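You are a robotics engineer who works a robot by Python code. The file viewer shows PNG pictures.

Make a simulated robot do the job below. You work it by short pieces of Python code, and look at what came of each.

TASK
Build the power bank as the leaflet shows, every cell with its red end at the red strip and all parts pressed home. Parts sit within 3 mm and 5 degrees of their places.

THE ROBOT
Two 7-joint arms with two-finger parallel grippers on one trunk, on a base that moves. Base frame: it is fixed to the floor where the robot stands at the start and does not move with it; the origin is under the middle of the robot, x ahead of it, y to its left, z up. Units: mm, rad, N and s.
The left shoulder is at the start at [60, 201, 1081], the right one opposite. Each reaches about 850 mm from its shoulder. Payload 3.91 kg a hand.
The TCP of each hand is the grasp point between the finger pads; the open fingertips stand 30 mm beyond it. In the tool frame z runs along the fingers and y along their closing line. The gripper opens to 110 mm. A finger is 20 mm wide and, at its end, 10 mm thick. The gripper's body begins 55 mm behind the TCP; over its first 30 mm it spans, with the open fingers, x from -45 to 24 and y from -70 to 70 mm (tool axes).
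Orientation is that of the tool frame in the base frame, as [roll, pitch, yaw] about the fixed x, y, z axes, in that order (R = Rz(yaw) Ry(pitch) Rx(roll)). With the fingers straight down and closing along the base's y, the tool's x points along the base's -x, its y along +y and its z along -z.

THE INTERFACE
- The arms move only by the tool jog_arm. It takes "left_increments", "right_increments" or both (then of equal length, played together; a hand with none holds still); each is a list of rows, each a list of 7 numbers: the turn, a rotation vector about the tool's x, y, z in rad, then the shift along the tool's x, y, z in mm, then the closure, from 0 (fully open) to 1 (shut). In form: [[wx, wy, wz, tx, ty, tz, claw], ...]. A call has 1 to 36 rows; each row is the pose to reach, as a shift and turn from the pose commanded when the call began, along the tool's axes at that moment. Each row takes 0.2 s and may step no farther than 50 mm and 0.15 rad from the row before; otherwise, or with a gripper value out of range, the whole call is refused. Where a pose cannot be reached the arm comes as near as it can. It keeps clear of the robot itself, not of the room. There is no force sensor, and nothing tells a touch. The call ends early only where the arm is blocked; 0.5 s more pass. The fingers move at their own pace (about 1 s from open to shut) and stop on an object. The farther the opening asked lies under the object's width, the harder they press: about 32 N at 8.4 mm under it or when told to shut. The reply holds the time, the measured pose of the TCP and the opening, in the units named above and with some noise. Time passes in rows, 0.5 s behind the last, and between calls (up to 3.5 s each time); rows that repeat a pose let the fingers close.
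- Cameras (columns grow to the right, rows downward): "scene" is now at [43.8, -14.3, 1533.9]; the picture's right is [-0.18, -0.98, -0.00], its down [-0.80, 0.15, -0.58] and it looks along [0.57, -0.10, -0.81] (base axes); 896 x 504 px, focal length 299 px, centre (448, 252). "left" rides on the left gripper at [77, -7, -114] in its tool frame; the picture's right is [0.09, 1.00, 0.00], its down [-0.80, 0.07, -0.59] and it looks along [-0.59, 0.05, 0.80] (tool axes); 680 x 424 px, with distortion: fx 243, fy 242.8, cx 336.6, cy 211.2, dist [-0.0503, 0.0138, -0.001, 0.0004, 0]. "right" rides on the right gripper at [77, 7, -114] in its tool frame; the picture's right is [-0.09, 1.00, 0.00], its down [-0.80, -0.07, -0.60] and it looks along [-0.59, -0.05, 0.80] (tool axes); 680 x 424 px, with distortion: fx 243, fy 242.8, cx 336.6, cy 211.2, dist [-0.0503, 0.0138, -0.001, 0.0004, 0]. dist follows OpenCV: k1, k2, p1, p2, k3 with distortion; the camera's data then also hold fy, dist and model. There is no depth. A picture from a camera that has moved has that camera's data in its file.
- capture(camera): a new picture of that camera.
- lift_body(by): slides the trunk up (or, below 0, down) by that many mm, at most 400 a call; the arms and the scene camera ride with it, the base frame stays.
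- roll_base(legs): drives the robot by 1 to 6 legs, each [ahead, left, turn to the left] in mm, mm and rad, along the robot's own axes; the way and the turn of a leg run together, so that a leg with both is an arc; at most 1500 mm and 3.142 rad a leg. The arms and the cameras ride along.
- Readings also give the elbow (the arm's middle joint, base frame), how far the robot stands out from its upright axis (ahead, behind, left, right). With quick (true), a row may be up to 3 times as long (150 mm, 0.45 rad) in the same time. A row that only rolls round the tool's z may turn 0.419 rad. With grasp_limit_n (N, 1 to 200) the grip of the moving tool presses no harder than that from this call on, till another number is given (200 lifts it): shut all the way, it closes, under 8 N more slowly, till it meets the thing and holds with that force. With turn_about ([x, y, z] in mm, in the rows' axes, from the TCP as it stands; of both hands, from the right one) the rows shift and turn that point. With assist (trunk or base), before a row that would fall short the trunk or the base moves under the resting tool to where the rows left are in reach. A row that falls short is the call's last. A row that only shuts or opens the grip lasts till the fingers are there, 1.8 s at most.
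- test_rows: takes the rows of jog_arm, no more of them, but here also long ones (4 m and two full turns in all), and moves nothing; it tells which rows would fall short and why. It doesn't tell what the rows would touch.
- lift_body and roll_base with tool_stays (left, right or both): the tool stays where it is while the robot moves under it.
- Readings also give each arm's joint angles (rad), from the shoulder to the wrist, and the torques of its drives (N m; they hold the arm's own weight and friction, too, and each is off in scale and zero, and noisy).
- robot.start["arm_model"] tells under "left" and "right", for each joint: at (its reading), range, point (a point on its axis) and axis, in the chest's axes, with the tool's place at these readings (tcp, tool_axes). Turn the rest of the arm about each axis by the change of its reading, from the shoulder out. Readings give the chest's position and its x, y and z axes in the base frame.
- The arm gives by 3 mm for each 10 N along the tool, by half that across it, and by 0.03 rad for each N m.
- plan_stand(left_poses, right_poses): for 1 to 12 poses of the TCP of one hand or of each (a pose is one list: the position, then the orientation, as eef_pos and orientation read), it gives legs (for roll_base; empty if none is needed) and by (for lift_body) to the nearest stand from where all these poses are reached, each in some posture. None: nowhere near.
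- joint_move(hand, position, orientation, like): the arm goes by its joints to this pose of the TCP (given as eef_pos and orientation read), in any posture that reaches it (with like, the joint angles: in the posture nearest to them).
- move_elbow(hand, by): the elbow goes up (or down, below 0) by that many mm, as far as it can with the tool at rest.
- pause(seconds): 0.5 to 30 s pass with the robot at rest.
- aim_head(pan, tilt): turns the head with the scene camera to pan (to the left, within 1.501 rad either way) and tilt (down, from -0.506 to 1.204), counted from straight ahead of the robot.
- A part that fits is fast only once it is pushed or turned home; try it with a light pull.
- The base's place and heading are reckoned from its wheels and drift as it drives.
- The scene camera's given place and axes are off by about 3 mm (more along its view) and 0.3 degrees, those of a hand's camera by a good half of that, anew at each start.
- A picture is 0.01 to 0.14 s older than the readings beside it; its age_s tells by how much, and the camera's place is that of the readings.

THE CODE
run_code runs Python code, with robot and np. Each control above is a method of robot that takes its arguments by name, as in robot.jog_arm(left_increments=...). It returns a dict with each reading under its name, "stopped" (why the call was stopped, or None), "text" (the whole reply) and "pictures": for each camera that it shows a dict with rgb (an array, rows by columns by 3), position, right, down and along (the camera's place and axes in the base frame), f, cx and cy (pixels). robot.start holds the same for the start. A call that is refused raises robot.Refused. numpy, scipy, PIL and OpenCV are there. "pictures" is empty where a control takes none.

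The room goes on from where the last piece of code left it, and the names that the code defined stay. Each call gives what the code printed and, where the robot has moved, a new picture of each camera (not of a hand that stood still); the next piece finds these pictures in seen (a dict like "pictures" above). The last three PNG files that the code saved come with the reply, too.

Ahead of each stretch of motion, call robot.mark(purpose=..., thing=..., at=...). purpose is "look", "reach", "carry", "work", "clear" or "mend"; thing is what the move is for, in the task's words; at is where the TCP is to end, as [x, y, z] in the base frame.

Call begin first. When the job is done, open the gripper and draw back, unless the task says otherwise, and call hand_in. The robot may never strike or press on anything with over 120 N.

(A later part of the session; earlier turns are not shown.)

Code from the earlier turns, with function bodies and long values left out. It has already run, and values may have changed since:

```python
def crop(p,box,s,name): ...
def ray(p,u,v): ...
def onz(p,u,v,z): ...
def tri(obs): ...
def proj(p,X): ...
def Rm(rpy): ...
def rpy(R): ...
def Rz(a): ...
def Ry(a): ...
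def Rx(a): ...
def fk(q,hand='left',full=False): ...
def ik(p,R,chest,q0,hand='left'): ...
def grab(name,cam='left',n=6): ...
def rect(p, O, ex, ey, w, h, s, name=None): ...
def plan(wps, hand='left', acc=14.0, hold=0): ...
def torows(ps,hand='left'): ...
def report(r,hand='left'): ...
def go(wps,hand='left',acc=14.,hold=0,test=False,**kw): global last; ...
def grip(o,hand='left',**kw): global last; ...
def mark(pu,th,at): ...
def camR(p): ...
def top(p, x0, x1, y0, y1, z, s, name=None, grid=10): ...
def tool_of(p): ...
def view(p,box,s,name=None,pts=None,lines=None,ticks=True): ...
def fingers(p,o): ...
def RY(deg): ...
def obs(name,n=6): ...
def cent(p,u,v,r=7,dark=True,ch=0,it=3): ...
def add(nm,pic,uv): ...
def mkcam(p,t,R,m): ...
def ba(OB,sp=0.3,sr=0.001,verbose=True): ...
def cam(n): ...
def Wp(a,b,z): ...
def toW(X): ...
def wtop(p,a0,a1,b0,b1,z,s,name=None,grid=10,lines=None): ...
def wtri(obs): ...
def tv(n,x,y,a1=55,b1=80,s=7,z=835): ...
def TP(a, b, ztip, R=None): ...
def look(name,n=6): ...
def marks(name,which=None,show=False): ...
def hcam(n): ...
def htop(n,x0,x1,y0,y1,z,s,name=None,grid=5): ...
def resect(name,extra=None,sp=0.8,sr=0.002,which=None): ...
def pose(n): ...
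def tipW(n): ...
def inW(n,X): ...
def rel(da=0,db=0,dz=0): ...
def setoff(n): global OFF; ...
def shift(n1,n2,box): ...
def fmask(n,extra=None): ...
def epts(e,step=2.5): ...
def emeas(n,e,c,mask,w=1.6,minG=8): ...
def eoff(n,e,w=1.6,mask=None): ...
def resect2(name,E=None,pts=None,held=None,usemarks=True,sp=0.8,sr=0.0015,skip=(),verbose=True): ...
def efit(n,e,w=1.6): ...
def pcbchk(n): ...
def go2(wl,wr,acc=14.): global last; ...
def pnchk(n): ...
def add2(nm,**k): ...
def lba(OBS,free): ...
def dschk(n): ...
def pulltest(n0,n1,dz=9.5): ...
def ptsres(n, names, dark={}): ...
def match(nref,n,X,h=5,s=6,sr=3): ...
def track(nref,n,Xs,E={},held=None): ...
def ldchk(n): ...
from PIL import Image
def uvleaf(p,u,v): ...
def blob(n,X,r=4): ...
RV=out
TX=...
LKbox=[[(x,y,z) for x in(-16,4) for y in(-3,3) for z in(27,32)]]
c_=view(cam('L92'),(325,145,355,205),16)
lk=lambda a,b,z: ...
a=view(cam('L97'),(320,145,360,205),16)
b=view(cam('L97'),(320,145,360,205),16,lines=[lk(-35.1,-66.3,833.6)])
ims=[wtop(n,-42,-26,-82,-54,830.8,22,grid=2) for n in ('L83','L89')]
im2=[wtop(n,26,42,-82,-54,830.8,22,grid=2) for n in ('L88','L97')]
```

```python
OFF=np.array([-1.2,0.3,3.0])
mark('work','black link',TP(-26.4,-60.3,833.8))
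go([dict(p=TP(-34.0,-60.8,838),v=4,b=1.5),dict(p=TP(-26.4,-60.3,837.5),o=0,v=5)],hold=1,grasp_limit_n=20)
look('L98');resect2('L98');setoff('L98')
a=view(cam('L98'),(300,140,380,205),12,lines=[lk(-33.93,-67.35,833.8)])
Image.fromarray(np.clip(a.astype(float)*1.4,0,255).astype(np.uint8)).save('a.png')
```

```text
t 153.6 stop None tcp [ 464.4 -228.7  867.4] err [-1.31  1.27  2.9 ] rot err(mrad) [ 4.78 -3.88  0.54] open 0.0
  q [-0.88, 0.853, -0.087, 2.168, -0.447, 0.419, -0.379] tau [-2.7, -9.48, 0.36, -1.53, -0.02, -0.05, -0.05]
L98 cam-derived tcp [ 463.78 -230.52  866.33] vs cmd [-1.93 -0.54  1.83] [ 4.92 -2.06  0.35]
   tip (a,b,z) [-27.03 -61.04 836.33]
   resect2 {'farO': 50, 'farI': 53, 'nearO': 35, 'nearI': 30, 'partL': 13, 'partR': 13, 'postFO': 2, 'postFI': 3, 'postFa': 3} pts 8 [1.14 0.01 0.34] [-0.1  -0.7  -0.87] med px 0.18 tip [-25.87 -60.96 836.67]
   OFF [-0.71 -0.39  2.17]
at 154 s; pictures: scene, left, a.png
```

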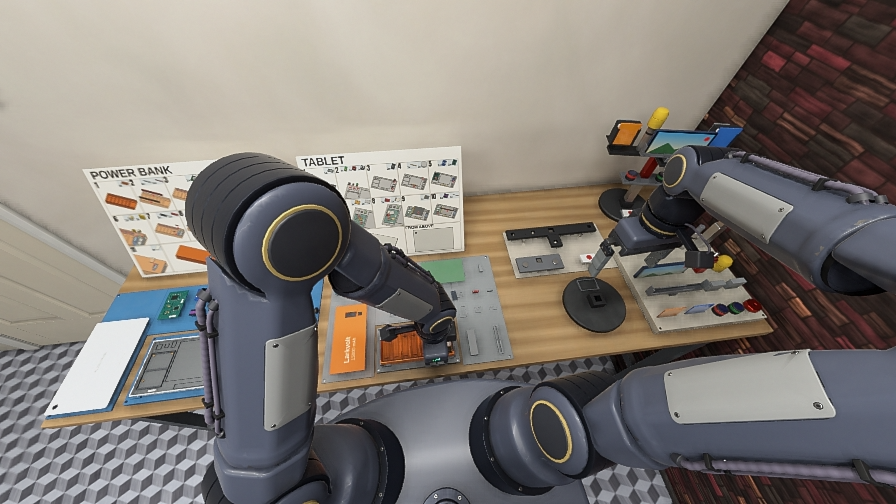

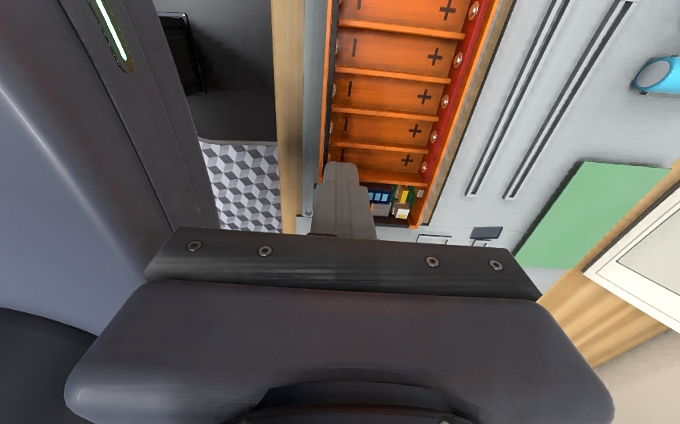

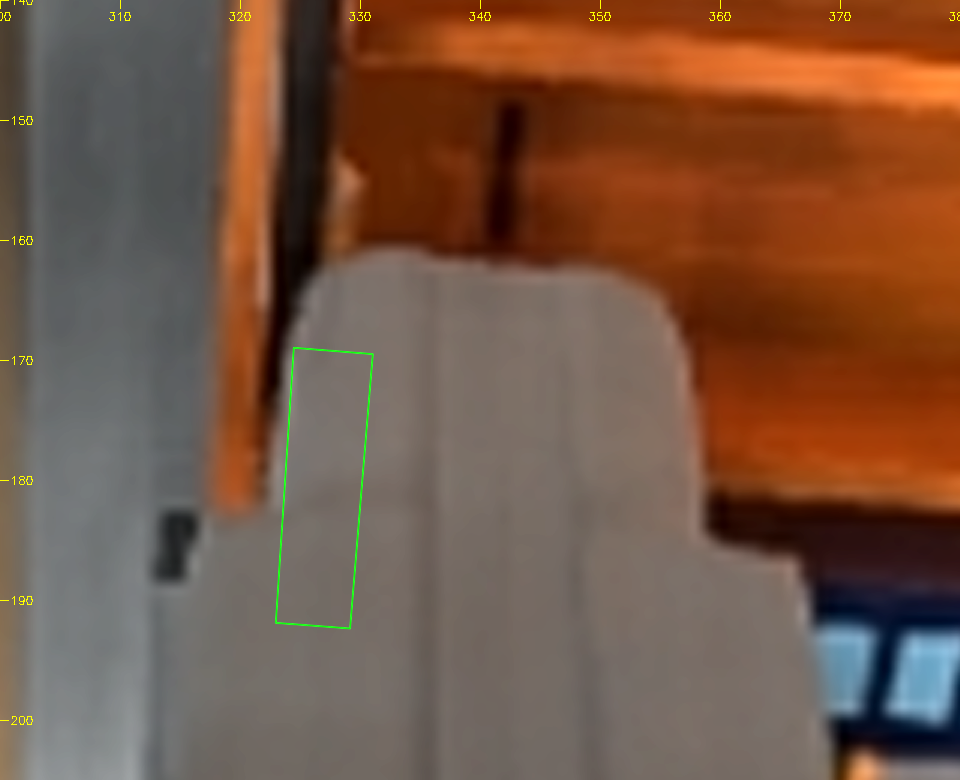

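```python
go([dict(p=rel(-0.7,0.4,-9.4),v=4)],hold=1)
look('L99');resect2('L99');setoff('L99')
a=view(cam('L99'),(300,140,380,205),12,lines=[lk(-33.93,-67.35,833.8)])
Image.fromarray(np.clip(a.astype(float)*1.4,0,255).astype(np.uint8)).save('a.png')
```

```text
t 154.7 stop None tcp [ 464.5 -228.3  861.5] err [-0.54  1.23  6.4 ] rot err(mrad) [-0.96  0.65  0.54] open 0.0
  q [-0.869, 0.864, -0.089, 2.168, -0.452, 0.401, -0.382] tau [-0.99, -4.8, -0.3, 0.17, -0.17, -0.21, -0.06]
L99 cam-derived tcp [ 464.78 -230.4   863.05] vs cmd [-0.26 -0.87  7.95] [-1.93  1.65 -1.99]
   tip (a,b,z) [-26.14 -61.07 833.05]
   resect2 {'farO': 47, 'farI': 53, 'nearO': 34, 'nearI': 29, 'partL': 11, 'partR': 14, 'postFO': 3, 'postFI': 3, 'postFa': 3} pts 7 [0.24 0.26 0.45] [-0.84 -0.63  0.2 ] med px 0.19 tip [-25.89 -60.82 833.49]
   OFF [-0.05 -0.7   8.39]
at 155 s; pictures: scene, left, a.png
```

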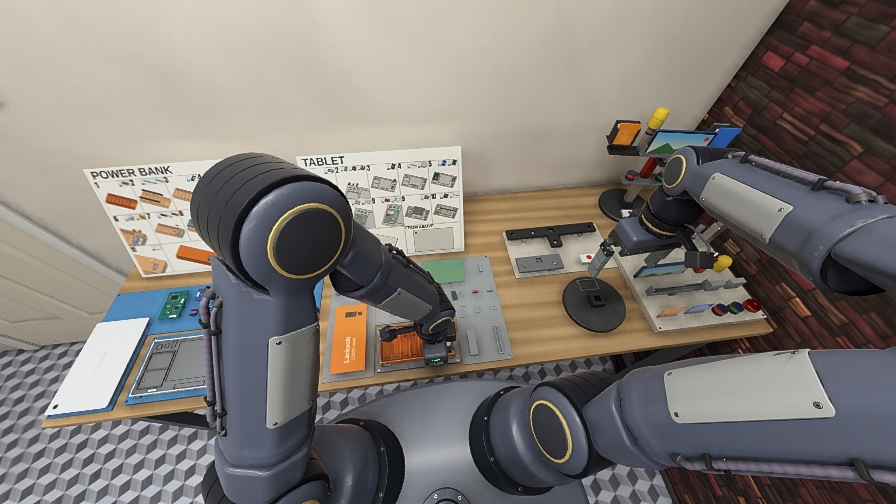

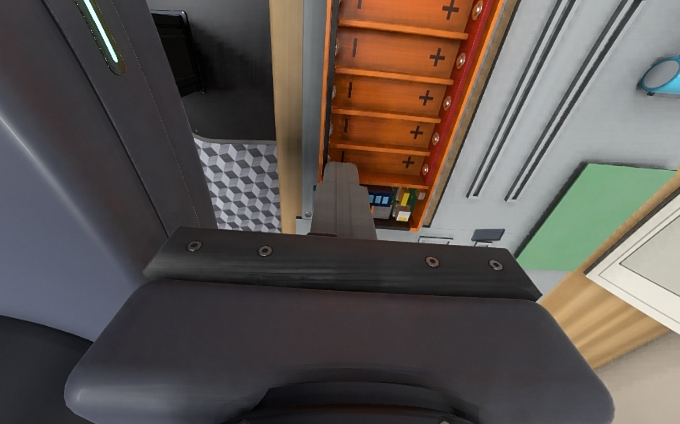

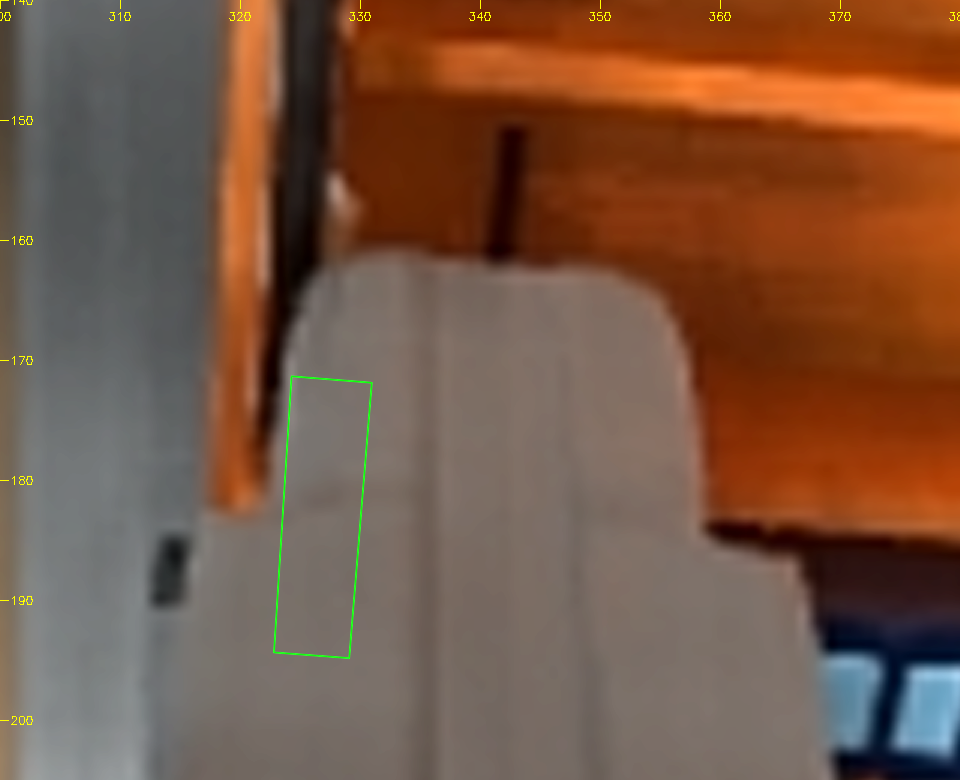

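```python
OFF=np.array([-1.0,0.2,2.3])
mark('clear','black link',TP(-8,-76,848))
go([dict(p=TP(-26.2,-60.6,847),v=10,b=6),dict(p=TP(-8,-76,848),o=4,v=14)],hold=1)
look('L100');resect2('L100');setoff('L100')
a=view(cam('L100'),(280,125,345,180),14,lines=[lk(-33.93,-67.35,833.5)])
b=wtop('L100',-44,-24,-84,-52,833.6,28,grid=2)
Image.fromarray(a).save('a.png');Image.fromarray(b).save('b.png')
```

```text
t 156.2 stop None tcp [ 482.6 -246.2  877.8] err [-0.35  0.44  2.1 ] rot err(mrad) [1.15 2.53 0.55] open 4.0
  q [-0.841, 0.845, -0.047, 2.082, -0.426, 0.513, -0.417] tau [-2.98, -10.07, 0.89, -1.84, -0.06, -0.09, 0.0]
L100 cam-derived tcp [ 483.   -246.78  878.12] vs cmd [ 0.05 -0.15  2.42] [ 6.12  3.93 -1.  ]
   tip (a,b,z) [ -7.06 -76.11 848.12]
   resect2 {'farO': 48, 'farI': 46, 'nearO': 45, 'nearI': 43, 'partL': 22, 'partR': 27, 'postFO': 3, 'postFI': 3, 'postFa': 3} pts 8 [-0.34 -0.19  1.13] [-0.46 -0.95 -1.13] med px 0.2 tip [ -7.37 -76.33 849.25]
   OFF [-0.39 -0.17  3.55]
at 156 s; pictures: scene, left, a.png, b.png
```

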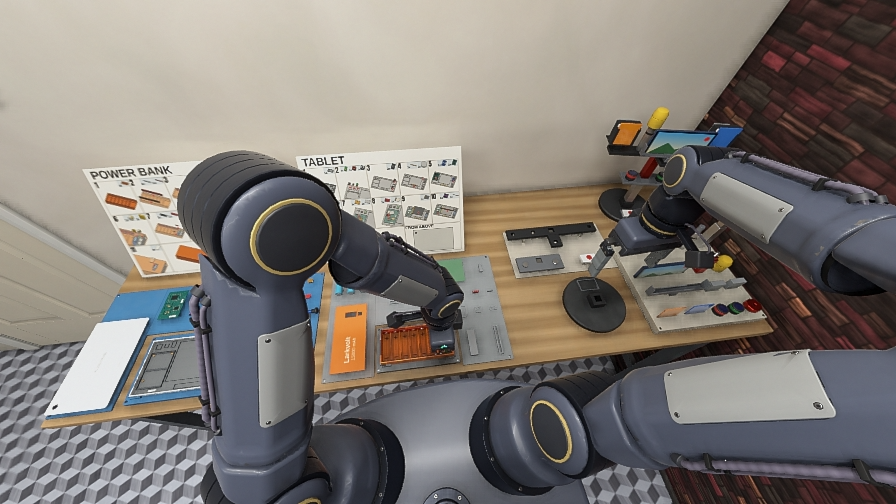

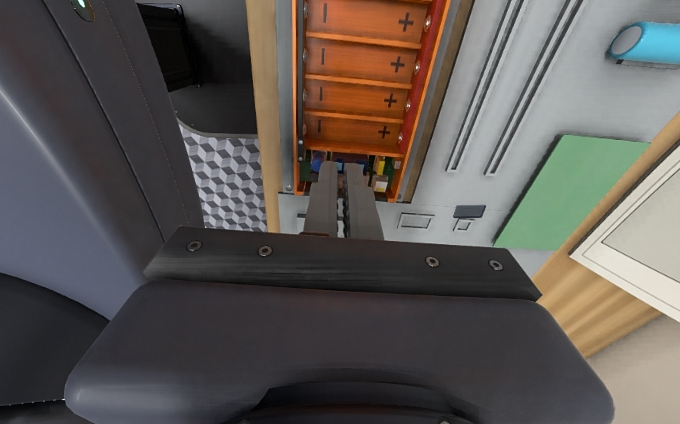

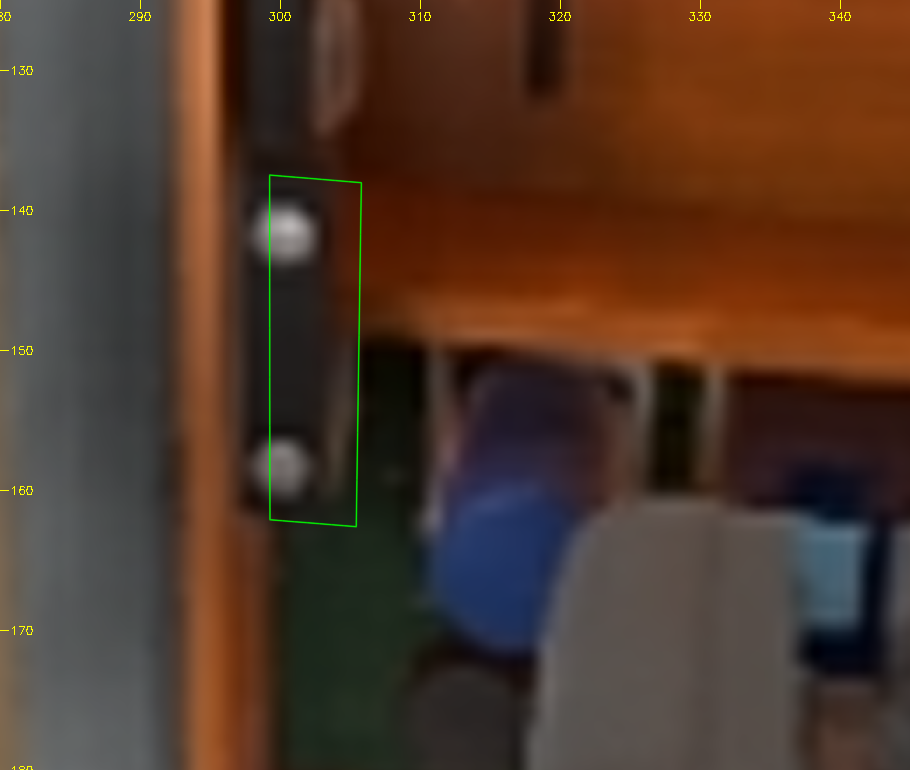

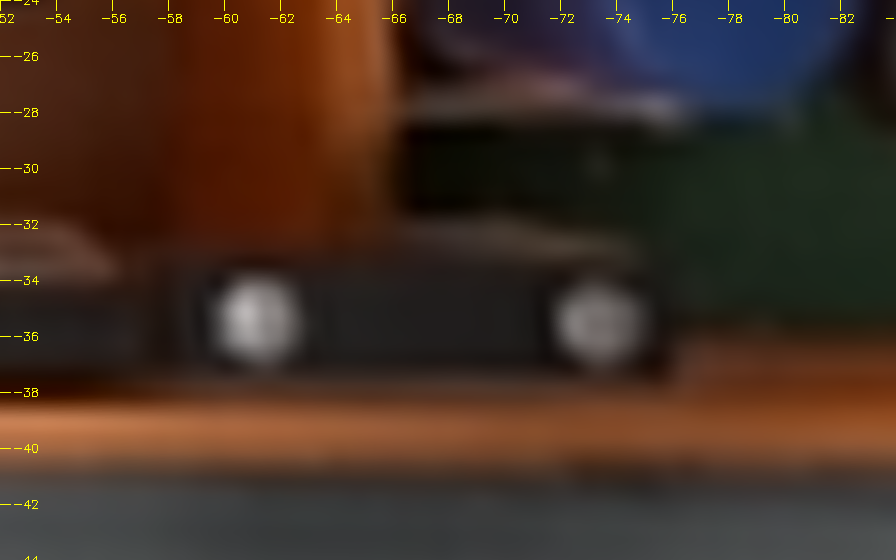

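```python
OFF=np.array([-1.55,0.0,1.4])
mark('reach','red link',TP(124.5,-180,812.4))
wps=[dict(p=TP(112,-171,842),o=10,b=14),dict(p=TP(124.5,-180,817.5),v=14)]
go(wps,hold=1)
look('L101');track('L91','L101',TX[:12]);setoff('L101')
view(cam('L101'),(300,140,390,210),10,'a.png',pts=[RV['r1'],RV['r2']]);
```

```text
t 158.4 stop None tcp [ 606.2 -357.2  846.8] err [-3.4   0.91  0.7 ] rot err(mrad) [ 3.21  3.41 -1.45] open 7.8
  q [-0.731, 1.204, 0.026, 1.405, -0.387, 0.82, -0.578] tau [-3.77, -15.1, 1.44, -3.4, -0.06, -0.08, -0.06]
L101 cam-derived tcp [ 607.39 -357.5   847.49] vs cmd [-2.21  0.61  1.39] [ 5.14  4.94 -2.19]
   tip (a,b,z) [ 123.65 -179.28  817.5 ]
   resect2 {} pts 11 [-0.16 -0.13  0.17] [ 0.28 -0.32  0.29] med px 0.17 tip [ 123.51 -179.41  817.67]
   OFF [-2.5   0.65  1.57]
at 158 s; pictures: scene, left, a.png
```

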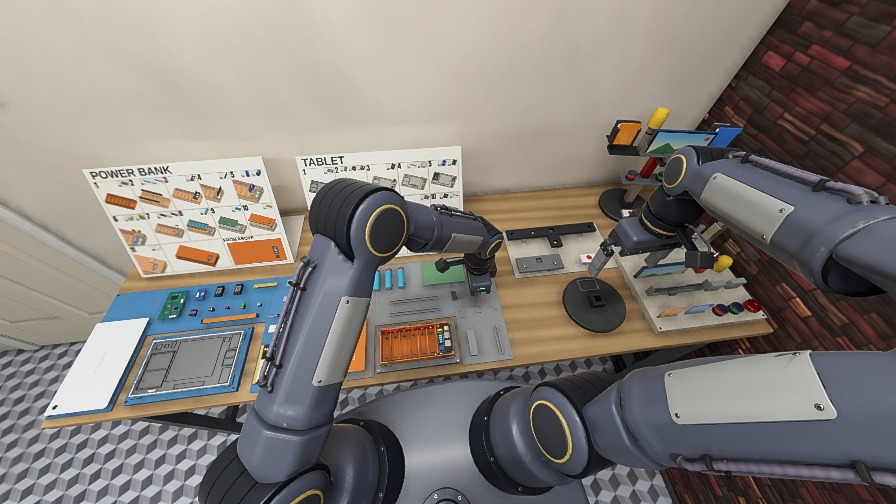

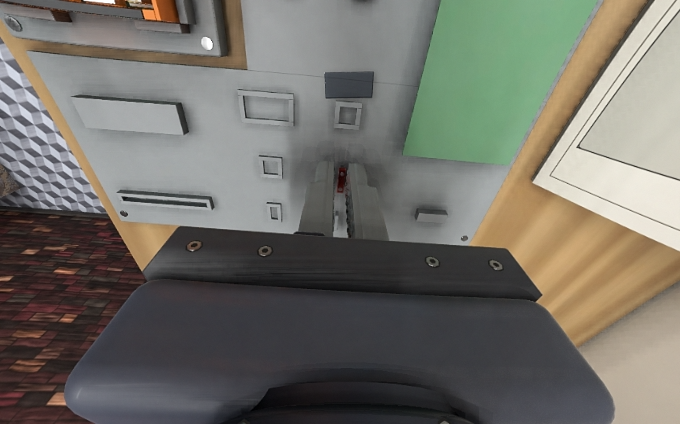

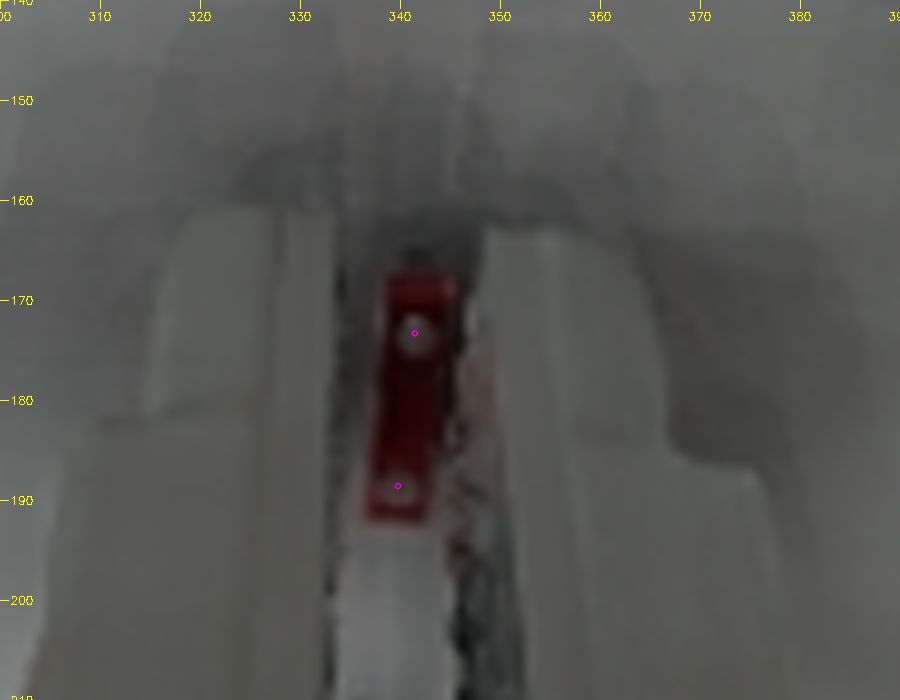

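```python
go([dict(p=rel(0.8,0,-1.2),v=2,b=0.6),dict(p=rel(0.9,0,-5.3),v=3)],hold=0)
grip(1.0,grasp_limit_n=14)
look('L102');track('L101','L102',TX[:12]);setoff('L102')
a=view(cam('L101'),(310,150,370,210),12,pts=[RV['r1'],RV['r2']])
b=view(cam('L102'),(310,150,370,210),12,pts=[RV['r1'],RV['r2']])
Image.fromarray(np.clip(np.hstack([a,b]).astype(float)*1.8,0,255).astype(np.uint8)).save('a.png')
```

```text
t 159.3 stop None tcp [ 609.2 -357.5  842.2] err [-1.3   0.66  1.4 ] rot err(mrad) [ 3.21  3.41 -1.45] open 7.8
  q [-0.726, 1.218, 0.024, 1.393, -0.389, 0.815, -0.579] tau [-3.95, -14.95, 1.24, -3.38, -0.06, -0.07, -0.07]
t 160.8 stop None tcp [ 609.1 -357.1  842.2] err [-1.4   1.06  1.4 ] rot err(mrad) [-3.09 -1.41 -1.45] open 4.2
  q [-0.726, 1.215, 0.023, 1.401, -0.391, 0.803, -0.578] tau [-4.22, -14.93, 1.41, -3.74, -0.01, 0.0, -0.07]
L102 cam-derived tcp [ 609.34 -357.49  842.48] vs cmd [-1.15  0.68  1.68] [-0.95 -1.52  0.61]
   tip (a,b,z) [ 125.8  -179.33  812.48]
   resect2 {} pts 11 [ 0.28 -0.49  0.2 ] [-0.31  0.2  -1.11] med px 0.04 tip [ 126.11 -179.81  812.67]
   OFF [-0.83  0.15  1.87]
at 161 s; pictures: scene, left, a.png
```

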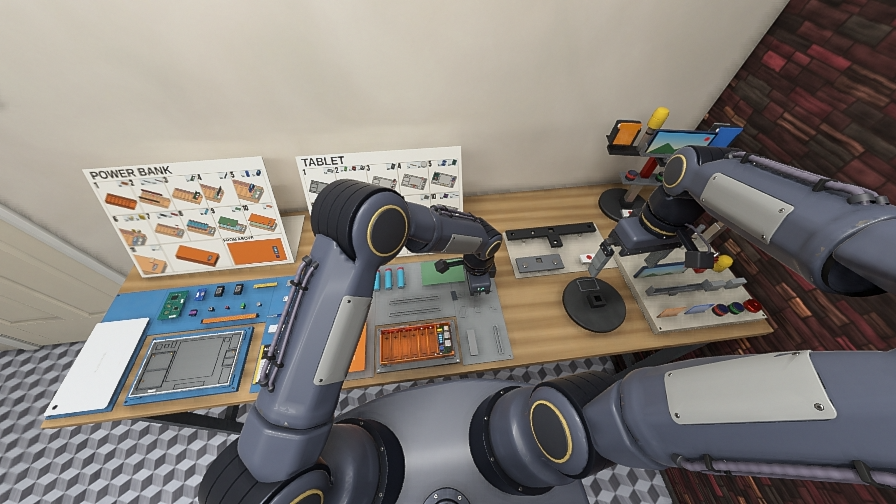

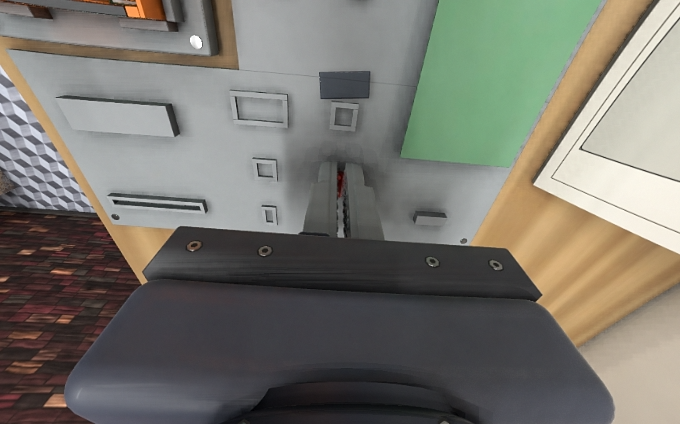

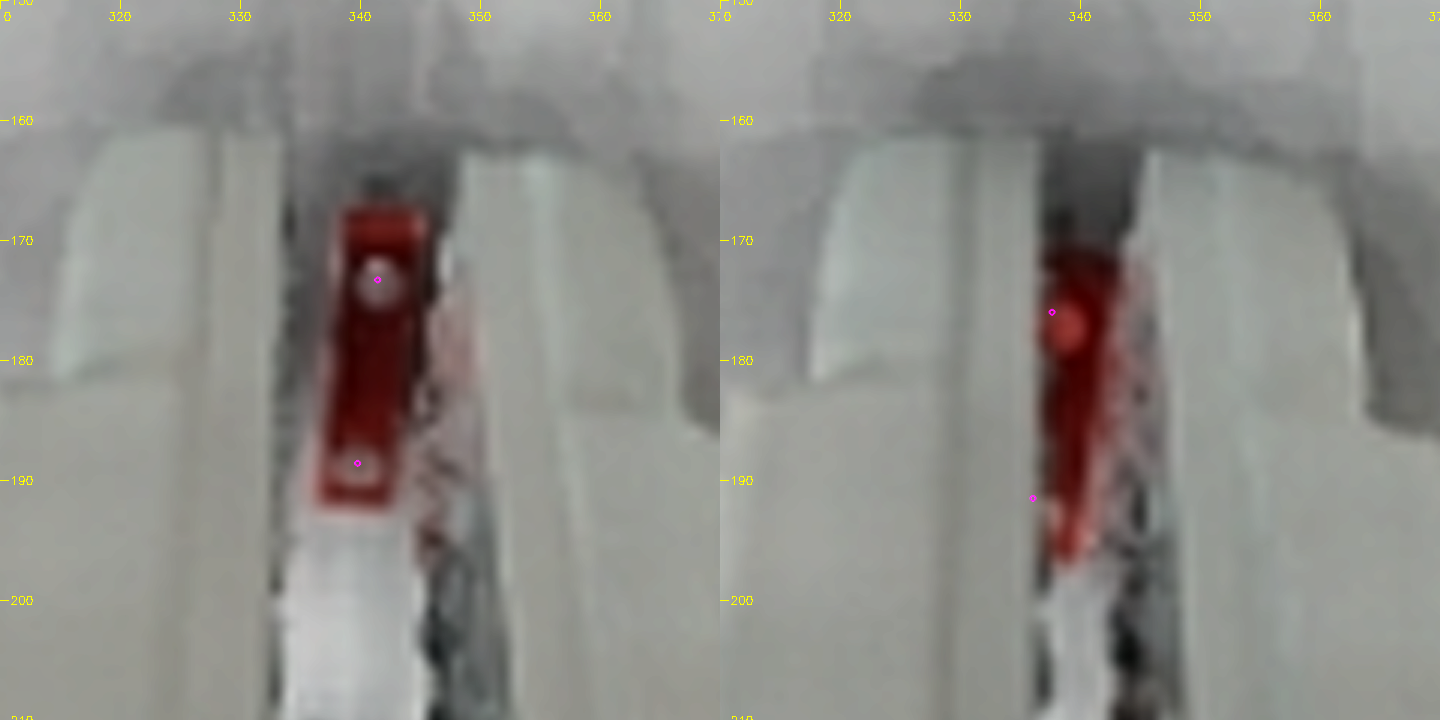

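```python
mark('mend','red link',rel(-1.2,0,0.3))
go([dict(p=rel(-1.1,0,0.3),v=1.5)],hold=1)
look('L103');track('L101','L103',TX[:12]);setoff('L103')
a=view(cam('L102'),(320,155,360,205),16,pts=[RV['r1'],RV['r2']])
b=view(cam('L103'),(320,155,360,205),16,pts=[RV['r1'],RV['r2']])
Image.fromarray(np.clip(np.hstack([a,b]).astype(float)*1.8,0,255).astype(np.uint8)).save('a.png')
```

```text
t 161.3 stop None tcp [ 607.5 -356.7  842.5] err [-1.9  1.4  1.4] rot err(mrad) [-3.09 -1.41 -1.45] open 4.2
  q [-0.73, 1.213, 0.023, 1.405, -0.391, 0.801, -0.576] tau [-4.03, -15.28, 1.63, -3.6, -0.01, 0.02, -0.09]
L103 cam-derived tcp [ 607.54 -357.67  842.19] vs cmd [-1.86  0.43  1.09] [ 0.07  0.17 -0.82]
   tip (a,b,z) [ 123.96 -179.59  812.19]
   resect2 {} pts 11 [ 0.85 -0.89  0.68] [-0.16 -0.89 -0.56] med px 0.08 tip [ 124.89 -180.43  812.88]
   OFF [-0.99 -0.47  1.78]
at 161 s; pictures: scene, a.png
```

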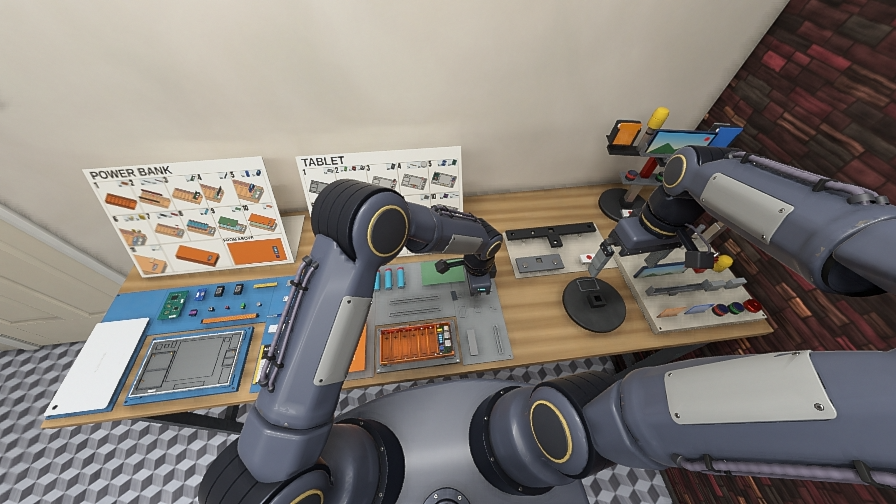

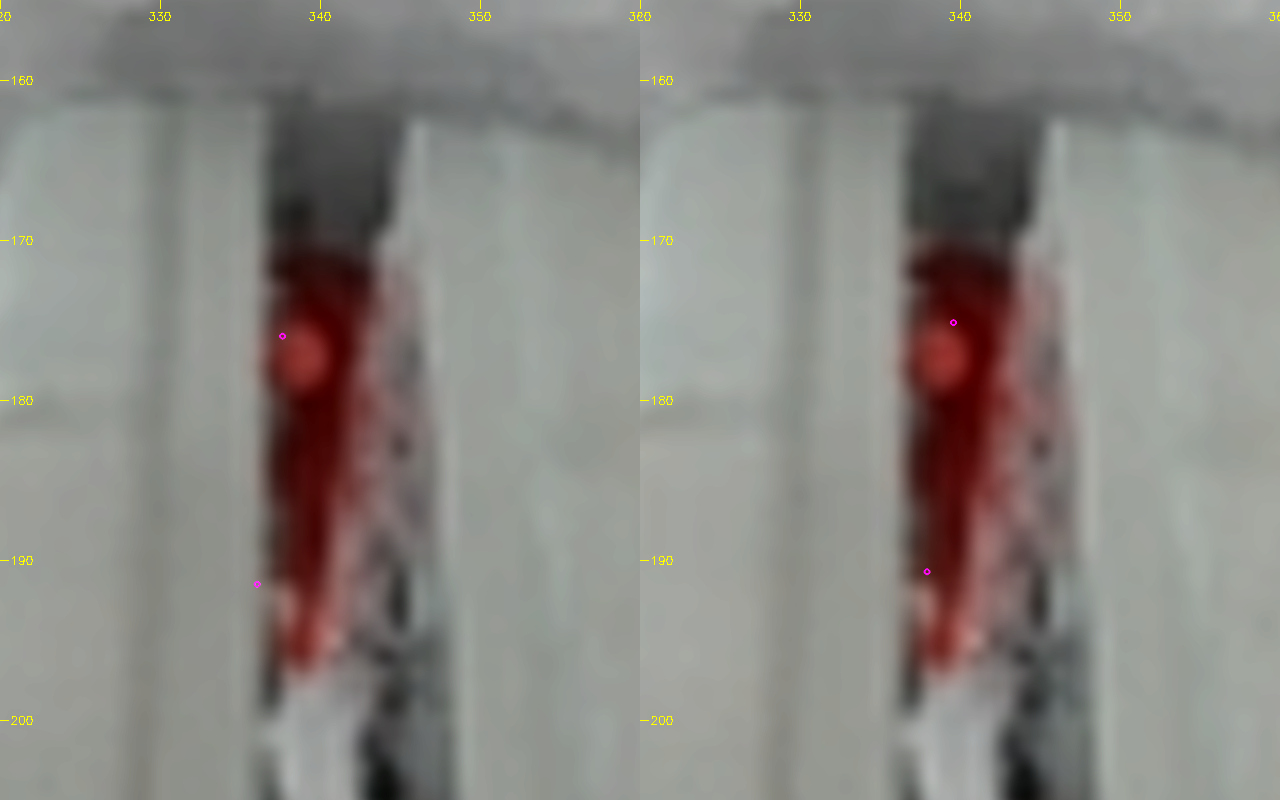

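```python
go([dict(p=rel(-0.55,0,-0.1),v=1.5)],hold=1)
look('L104');track('L101','L104',TX[:12]);setoff('L104')
a=view(cam('L103'),(320,155,360,205),16,pts=[RV['r1'],RV['r2']])
b=view(cam('L104'),(320,155,360,205),16,pts=[RV['r1'],RV['r2']])
Image.fromarray(np.clip(np.hstack([a,b]).astype(float)*1.8,0,255).astype(np.uint8)).save('a.png')
```

```text
t 161.9 stop None tcp [ 605.9 -355.6  840.5] err [-2.95  2.47 -0.5 ] rot err(mrad) [-3.09 -1.41 -1.45] open 4.2
  q [-0.73, 1.211, 0.023, 1.412, -0.391, 0.796, -0.572] tau [-3.92, -14.74, 1.36, -3.31, -0.08, -0.09, -0.02]
L104 cam-derived tcp [ 606.99 -358.35  842.15] vs cmd [-1.86 -0.29  1.15] [-0.63  0.94 -1.63]
   tip (a,b,z) [ 123.43 -180.33  812.15]
   resect2 {} pts 11 [0.01 0.5  0.18] [ 0.14 -1.21 -0.05] med px 0.11 tip [ 123.45 -179.82  812.33]
   OFF [-1.84  0.2   1.33]
at 162 s; pictures: scene, a.png
```

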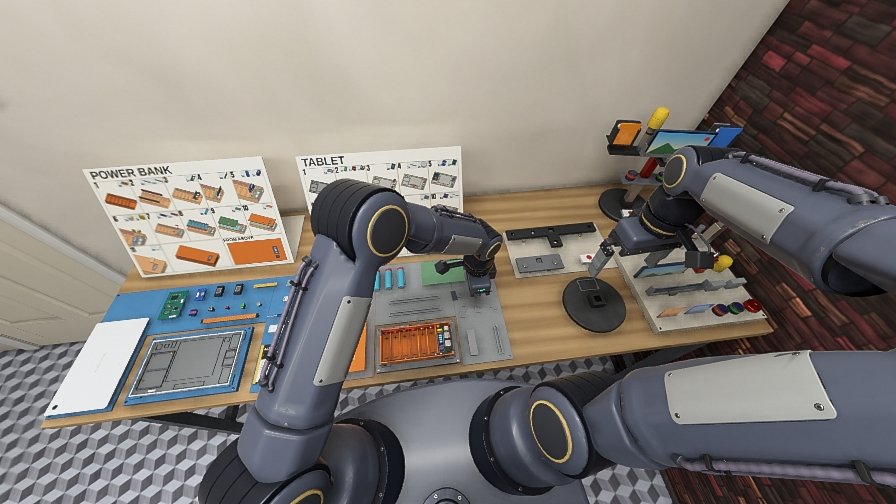

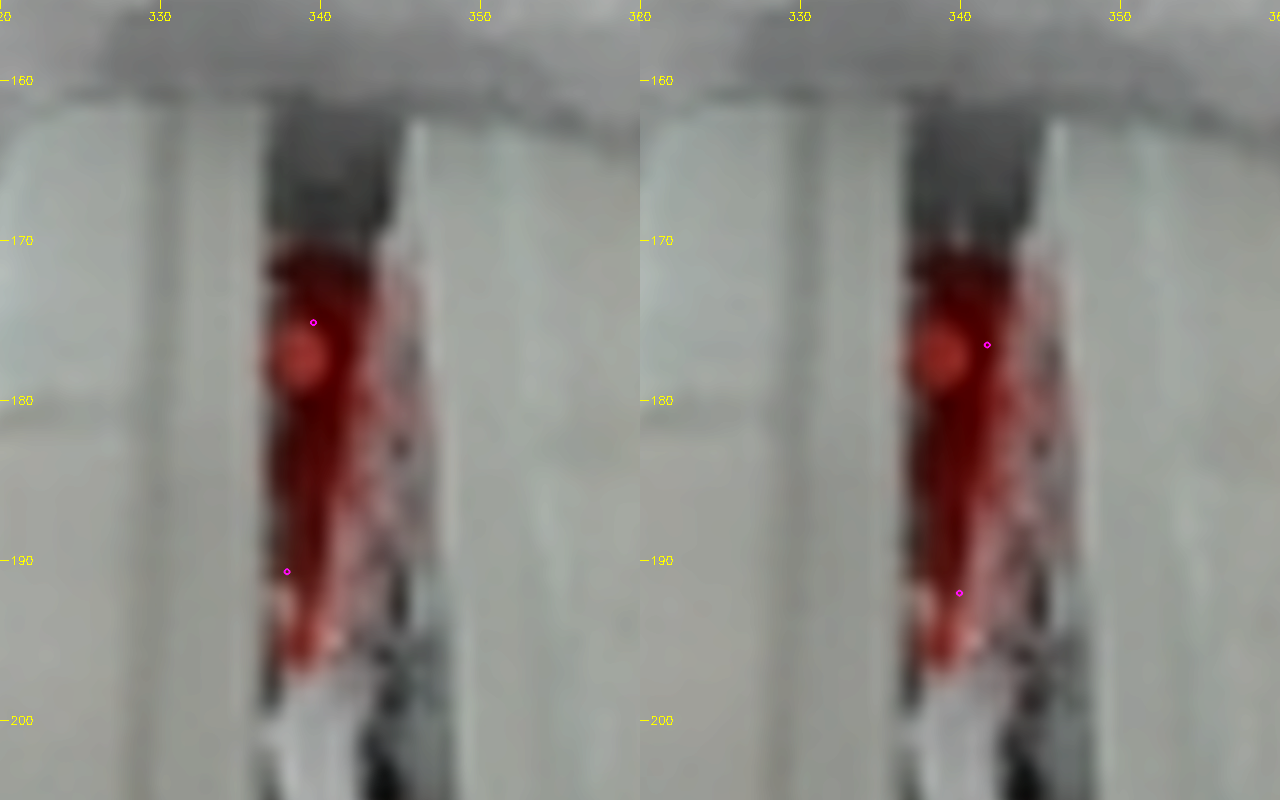

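```python
go([dict(p=rel(0.35,0,0),v=1.5)],hold=1)
look('L105');track('L101','L105',TX[:12]);setoff('L105')
a=view(cam('L104'),(320,155,360,205),16,pts=[RV['r1'],RV['r2']])
b=view(cam('L105'),(320,155,360,205),16,pts=[RV['r1'],RV['r2']])
Image.fromarray(np.clip(np.hstack([a,b]).astype(float)*1.8,0,255).astype(np.uint8)).save('a.png')
```

```text
t 162.5 stop None tcp [ 606.4 -355.9  843.2] err [-2.8   2.19  2.2 ] rot err(mrad) [-3.09 -1.41 -1.45] open 4.2
  q [-0.731, 1.21, 0.023, 1.41, -0.391, 0.799, -0.572] tau [-4.31, -14.91, 1.57, -3.66, 0.02, 0.08, -0.03]
L105 cam-derived tcp [ 607.81 -357.67  842.26] vs cmd [-1.39  0.42  1.26] [-0.76  0.34 -0.93]
   tip (a,b,z) [ 124.23 -179.59  812.26]
   resect2 {} pts 11 [-0.93 -0.53  0.95] [-0.04 -0.81 -0.6 ] med px 0.09 tip [ 123.36 -180.18  813.21]
   OFF [-2.3  -0.14  2.21]
at 163 s; pictures: scene, a.png
```

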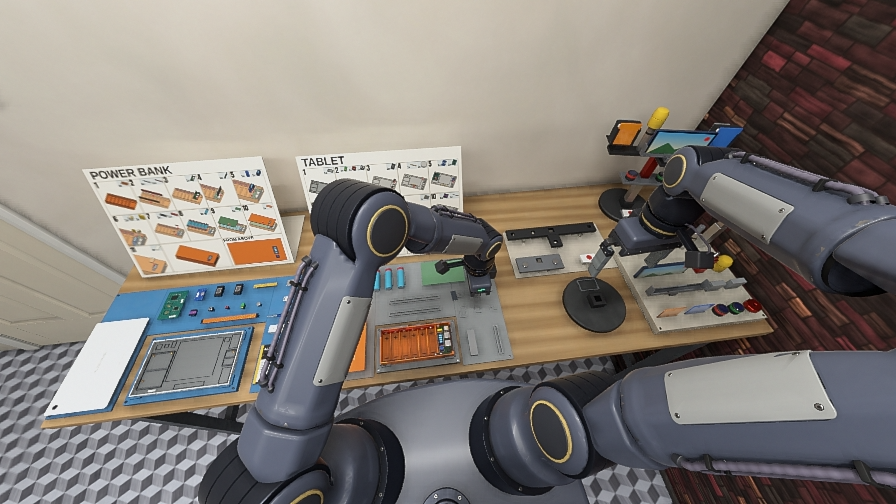

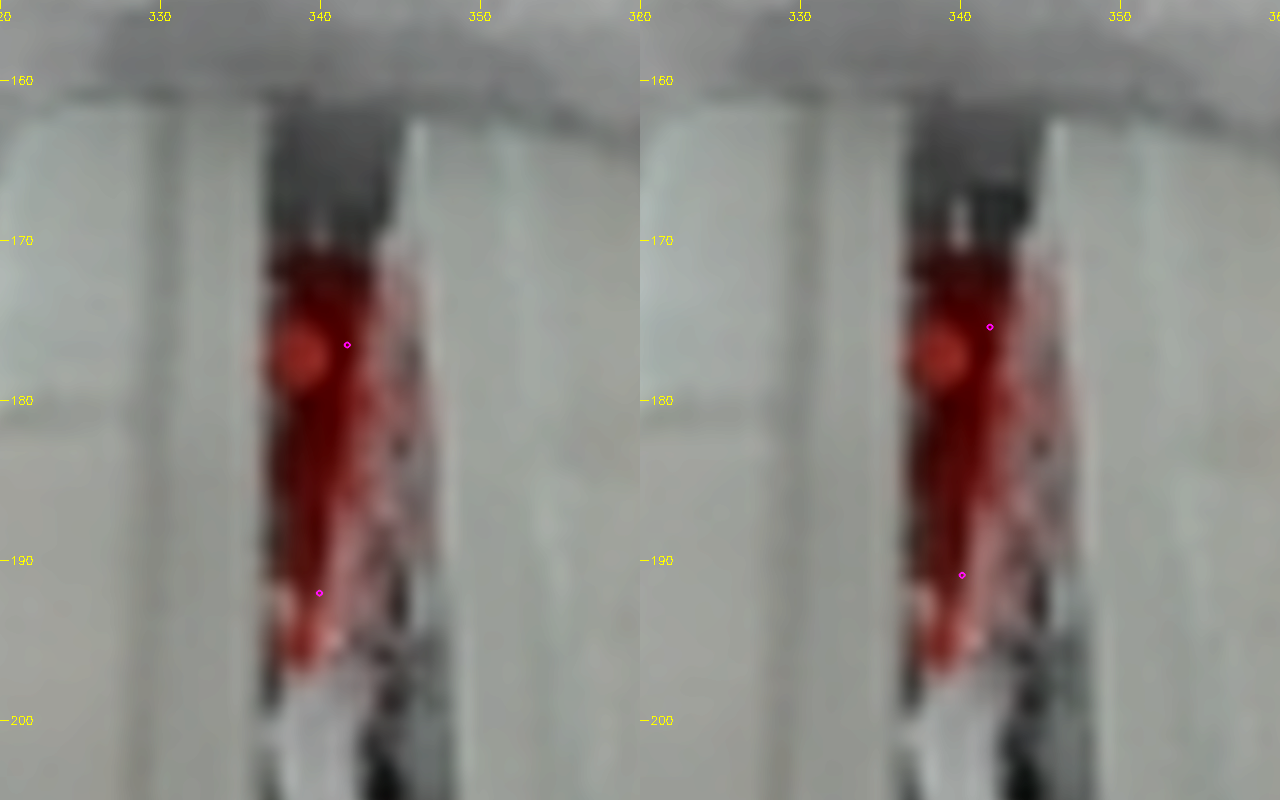

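```python
go([dict(p=rel(0.5,0,0.1),v=1.5,b=0.2),dict(p=rel(0.5,0,-1.2),v=1.0)],hold=0)
look('L106');track('L101','L106',TX[:12]);setoff('L106')
a=view(cam('L105'),(320,155,360,205),16,pts=[RV['r1'],RV['r2']])
b=view(cam('L106'),(320,155,360,205),16,pts=[RV['r1'],RV['r2']])
Image.fromarray(np.clip(np.hstack([a,b]).astype(float)*1.8,0,255).astype(np.uint8)).save('a.png')
```

```text
t 163.3 stop None tcp [ 608.  -356.5  842.2] err [-1.7   1.62  2.4 ] rot err(mrad) [-3.21 -3.41 -1.45] open 4.2
  q [-0.728, 1.211, 0.023, 1.41, -0.393, 0.796, -0.576] tau [-3.6, -14.54, 1.12, -2.61, -0.11, 0.0, -0.1]
L106 cam-derived tcp [ 608.29 -355.76  841.22] vs cmd [-1.41  2.36  1.42] [-1.56  0.19 -1.38]
   tip (a,b,z) [ 124.6  -177.69  811.22]
   resect2 {} pts 10 [-0.18 -1.46  1.1 ] [-0.08 -0.71 -0.09] med px 0.09 tip [ 124.53 -179.16  812.32]
   OFF [-1.57  0.85  2.52]
at 163 s; pictures: scene, a.png
```

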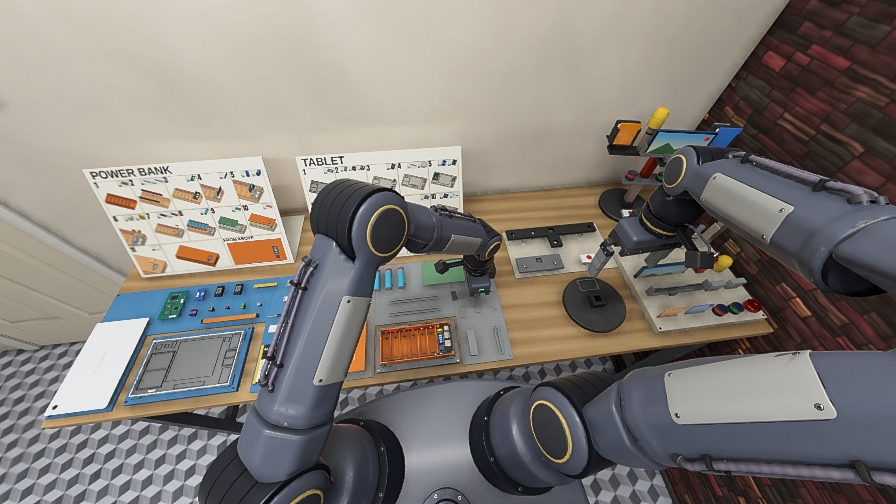

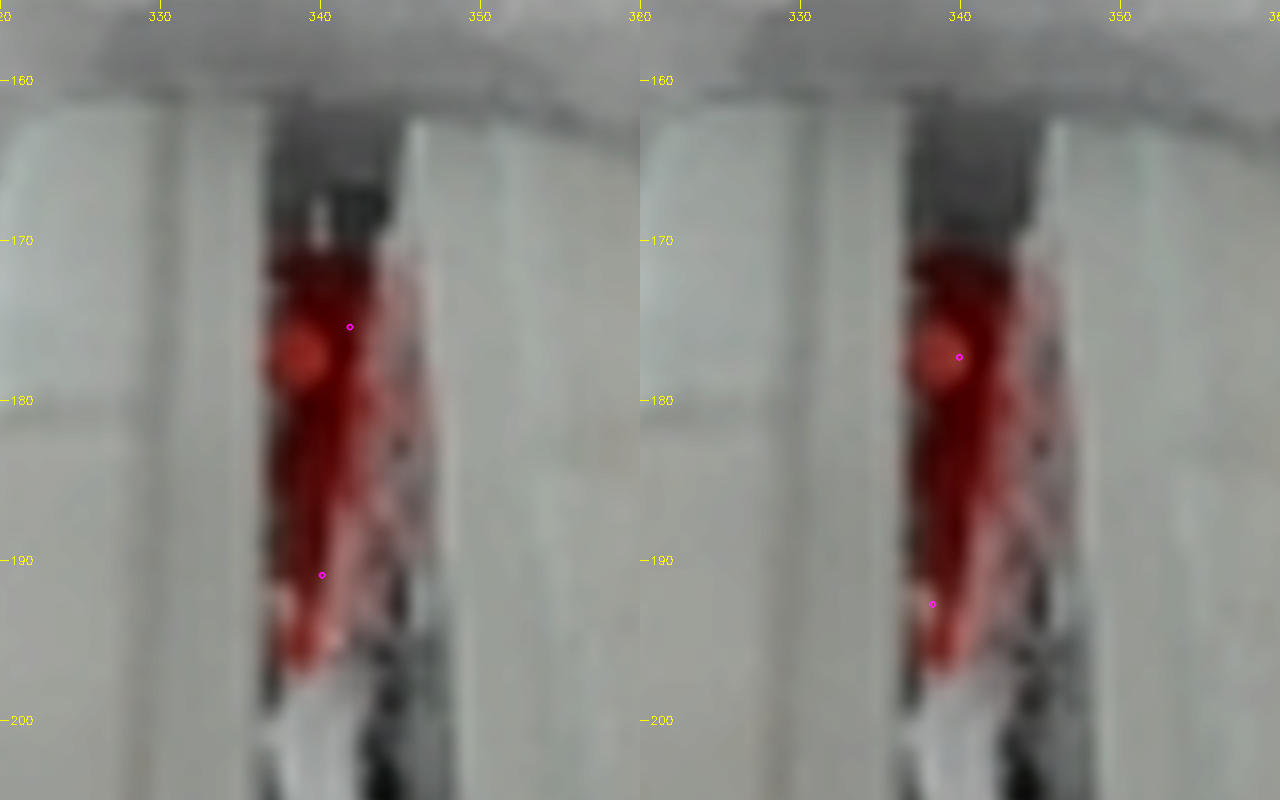

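```python
go([dict(p=rel(0,0,0.8),o=6.8,v=2)],hold=1)
look('L107');track('L101','L107',TX[:12]);setoff('L107')
a=view(cam('L106'),(320,155,360,205),16,pts=[RV['r1'],RV['r2']])
b=view(cam('L107'),(320,155,360,205),16,pts=[RV['r1'],RV['r2']])
Image.fromarray(np.clip(np.hstack([a,b]).astype(float)*1.8,0,255).astype(np.uint8)).save('a.png')
```

```text
t 164.2 stop None tcp [ 607.5 -356.1  841.8] err [-2.2   2.02  1.2 ] rot err(mrad) [-0.96  0.65 -1.46] open 6.5
  q [-0.73, 1.215, 0.023, 1.405, -0.391, 0.803, -0.574] tau [-3.84, -15.44, 1.51, -3.1, 0.0, -0.08, -0.1]
L107 cam-derived tcp [ 608.12 -357.82  841.49] vs cmd [-1.58  0.3   0.89] [ 1.39  2.4  -0.39]
   tip (a,b,z) [ 124.48 -179.67  811.49]
   resect2 {} pts 11 [-0.31 -0.43  0.87] [-0.02 -0.78 -1.17] med px 0.06 tip [ 124.22 -180.12  812.36]
   OFF [-1.94 -0.1   1.76]
at 164 s; pictures: scene, a.png
```

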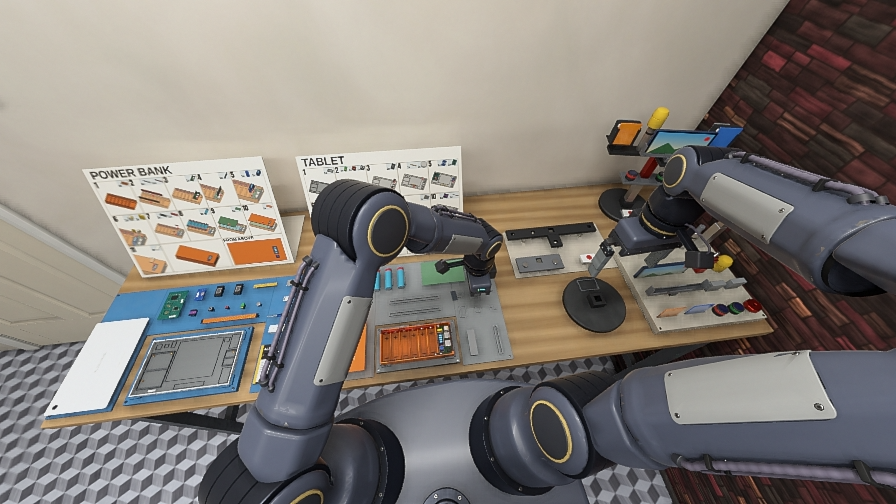

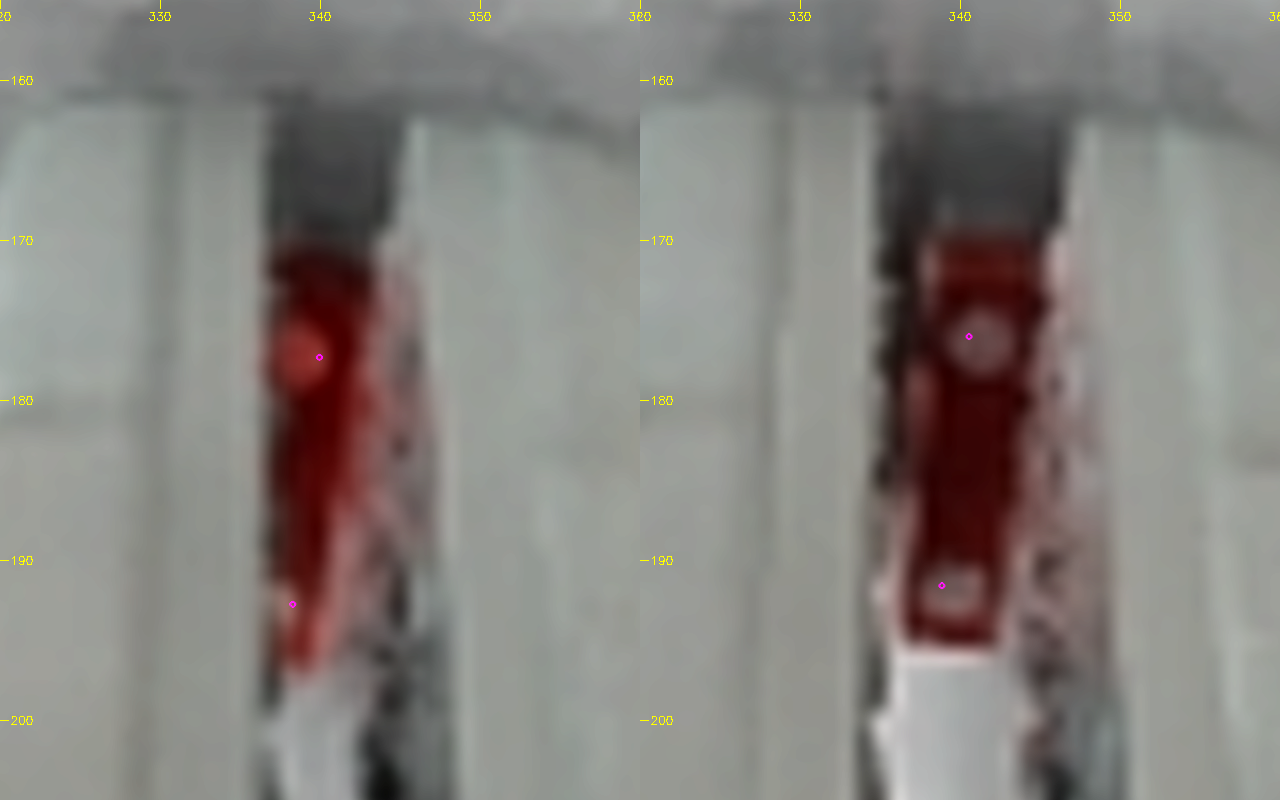

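```python
grip(1.0,grasp_limit_n=14)
look('L108');track('L101','L108',TX[:12]);setoff('L108')
a=view(cam('L107'),(320,155,360,205),16,pts=[RV['r1'],RV['r2']])
b=view(cam('L108'),(320,155,360,205),16,pts=[RV['r1'],RV['r2']])
Image.fromarray(np.clip(np.hstack([a,b]).astype(float)*1.8,0,255).astype(np.uint8)).save('a.png')
```

```text
t 165.2 stop None tcp [ 608.8 -357.3  841.8] err [-0.9   0.82  1.2 ] rot err(mrad) [ 3.15  2.41 -1.45] open 3.3
  q [-0.728, 1.215, 0.024, 1.401, -0.389, 0.808, -0.578] tau [-4.18, -14.68, 1.54, -3.76, -0.02, 0.07, -0.08]
L108 cam-derived tcp [ 607.9  -356.87  842.62] vs cmd [-1.8   1.24  2.02] [ 0.95  5.5  -1.2 ]
   tip (a,b,z) [ 124.11 -178.75  812.62]
   resect2 {} pts 11 [ 0.61 -1.23 -0.03] [-0.   -1.44 -0.64] med px 0.07 tip [ 124.83 -179.95  812.59]
   OFF [-1.31  0.04  1.99]
at 165 s; pictures: scene, a.png
```

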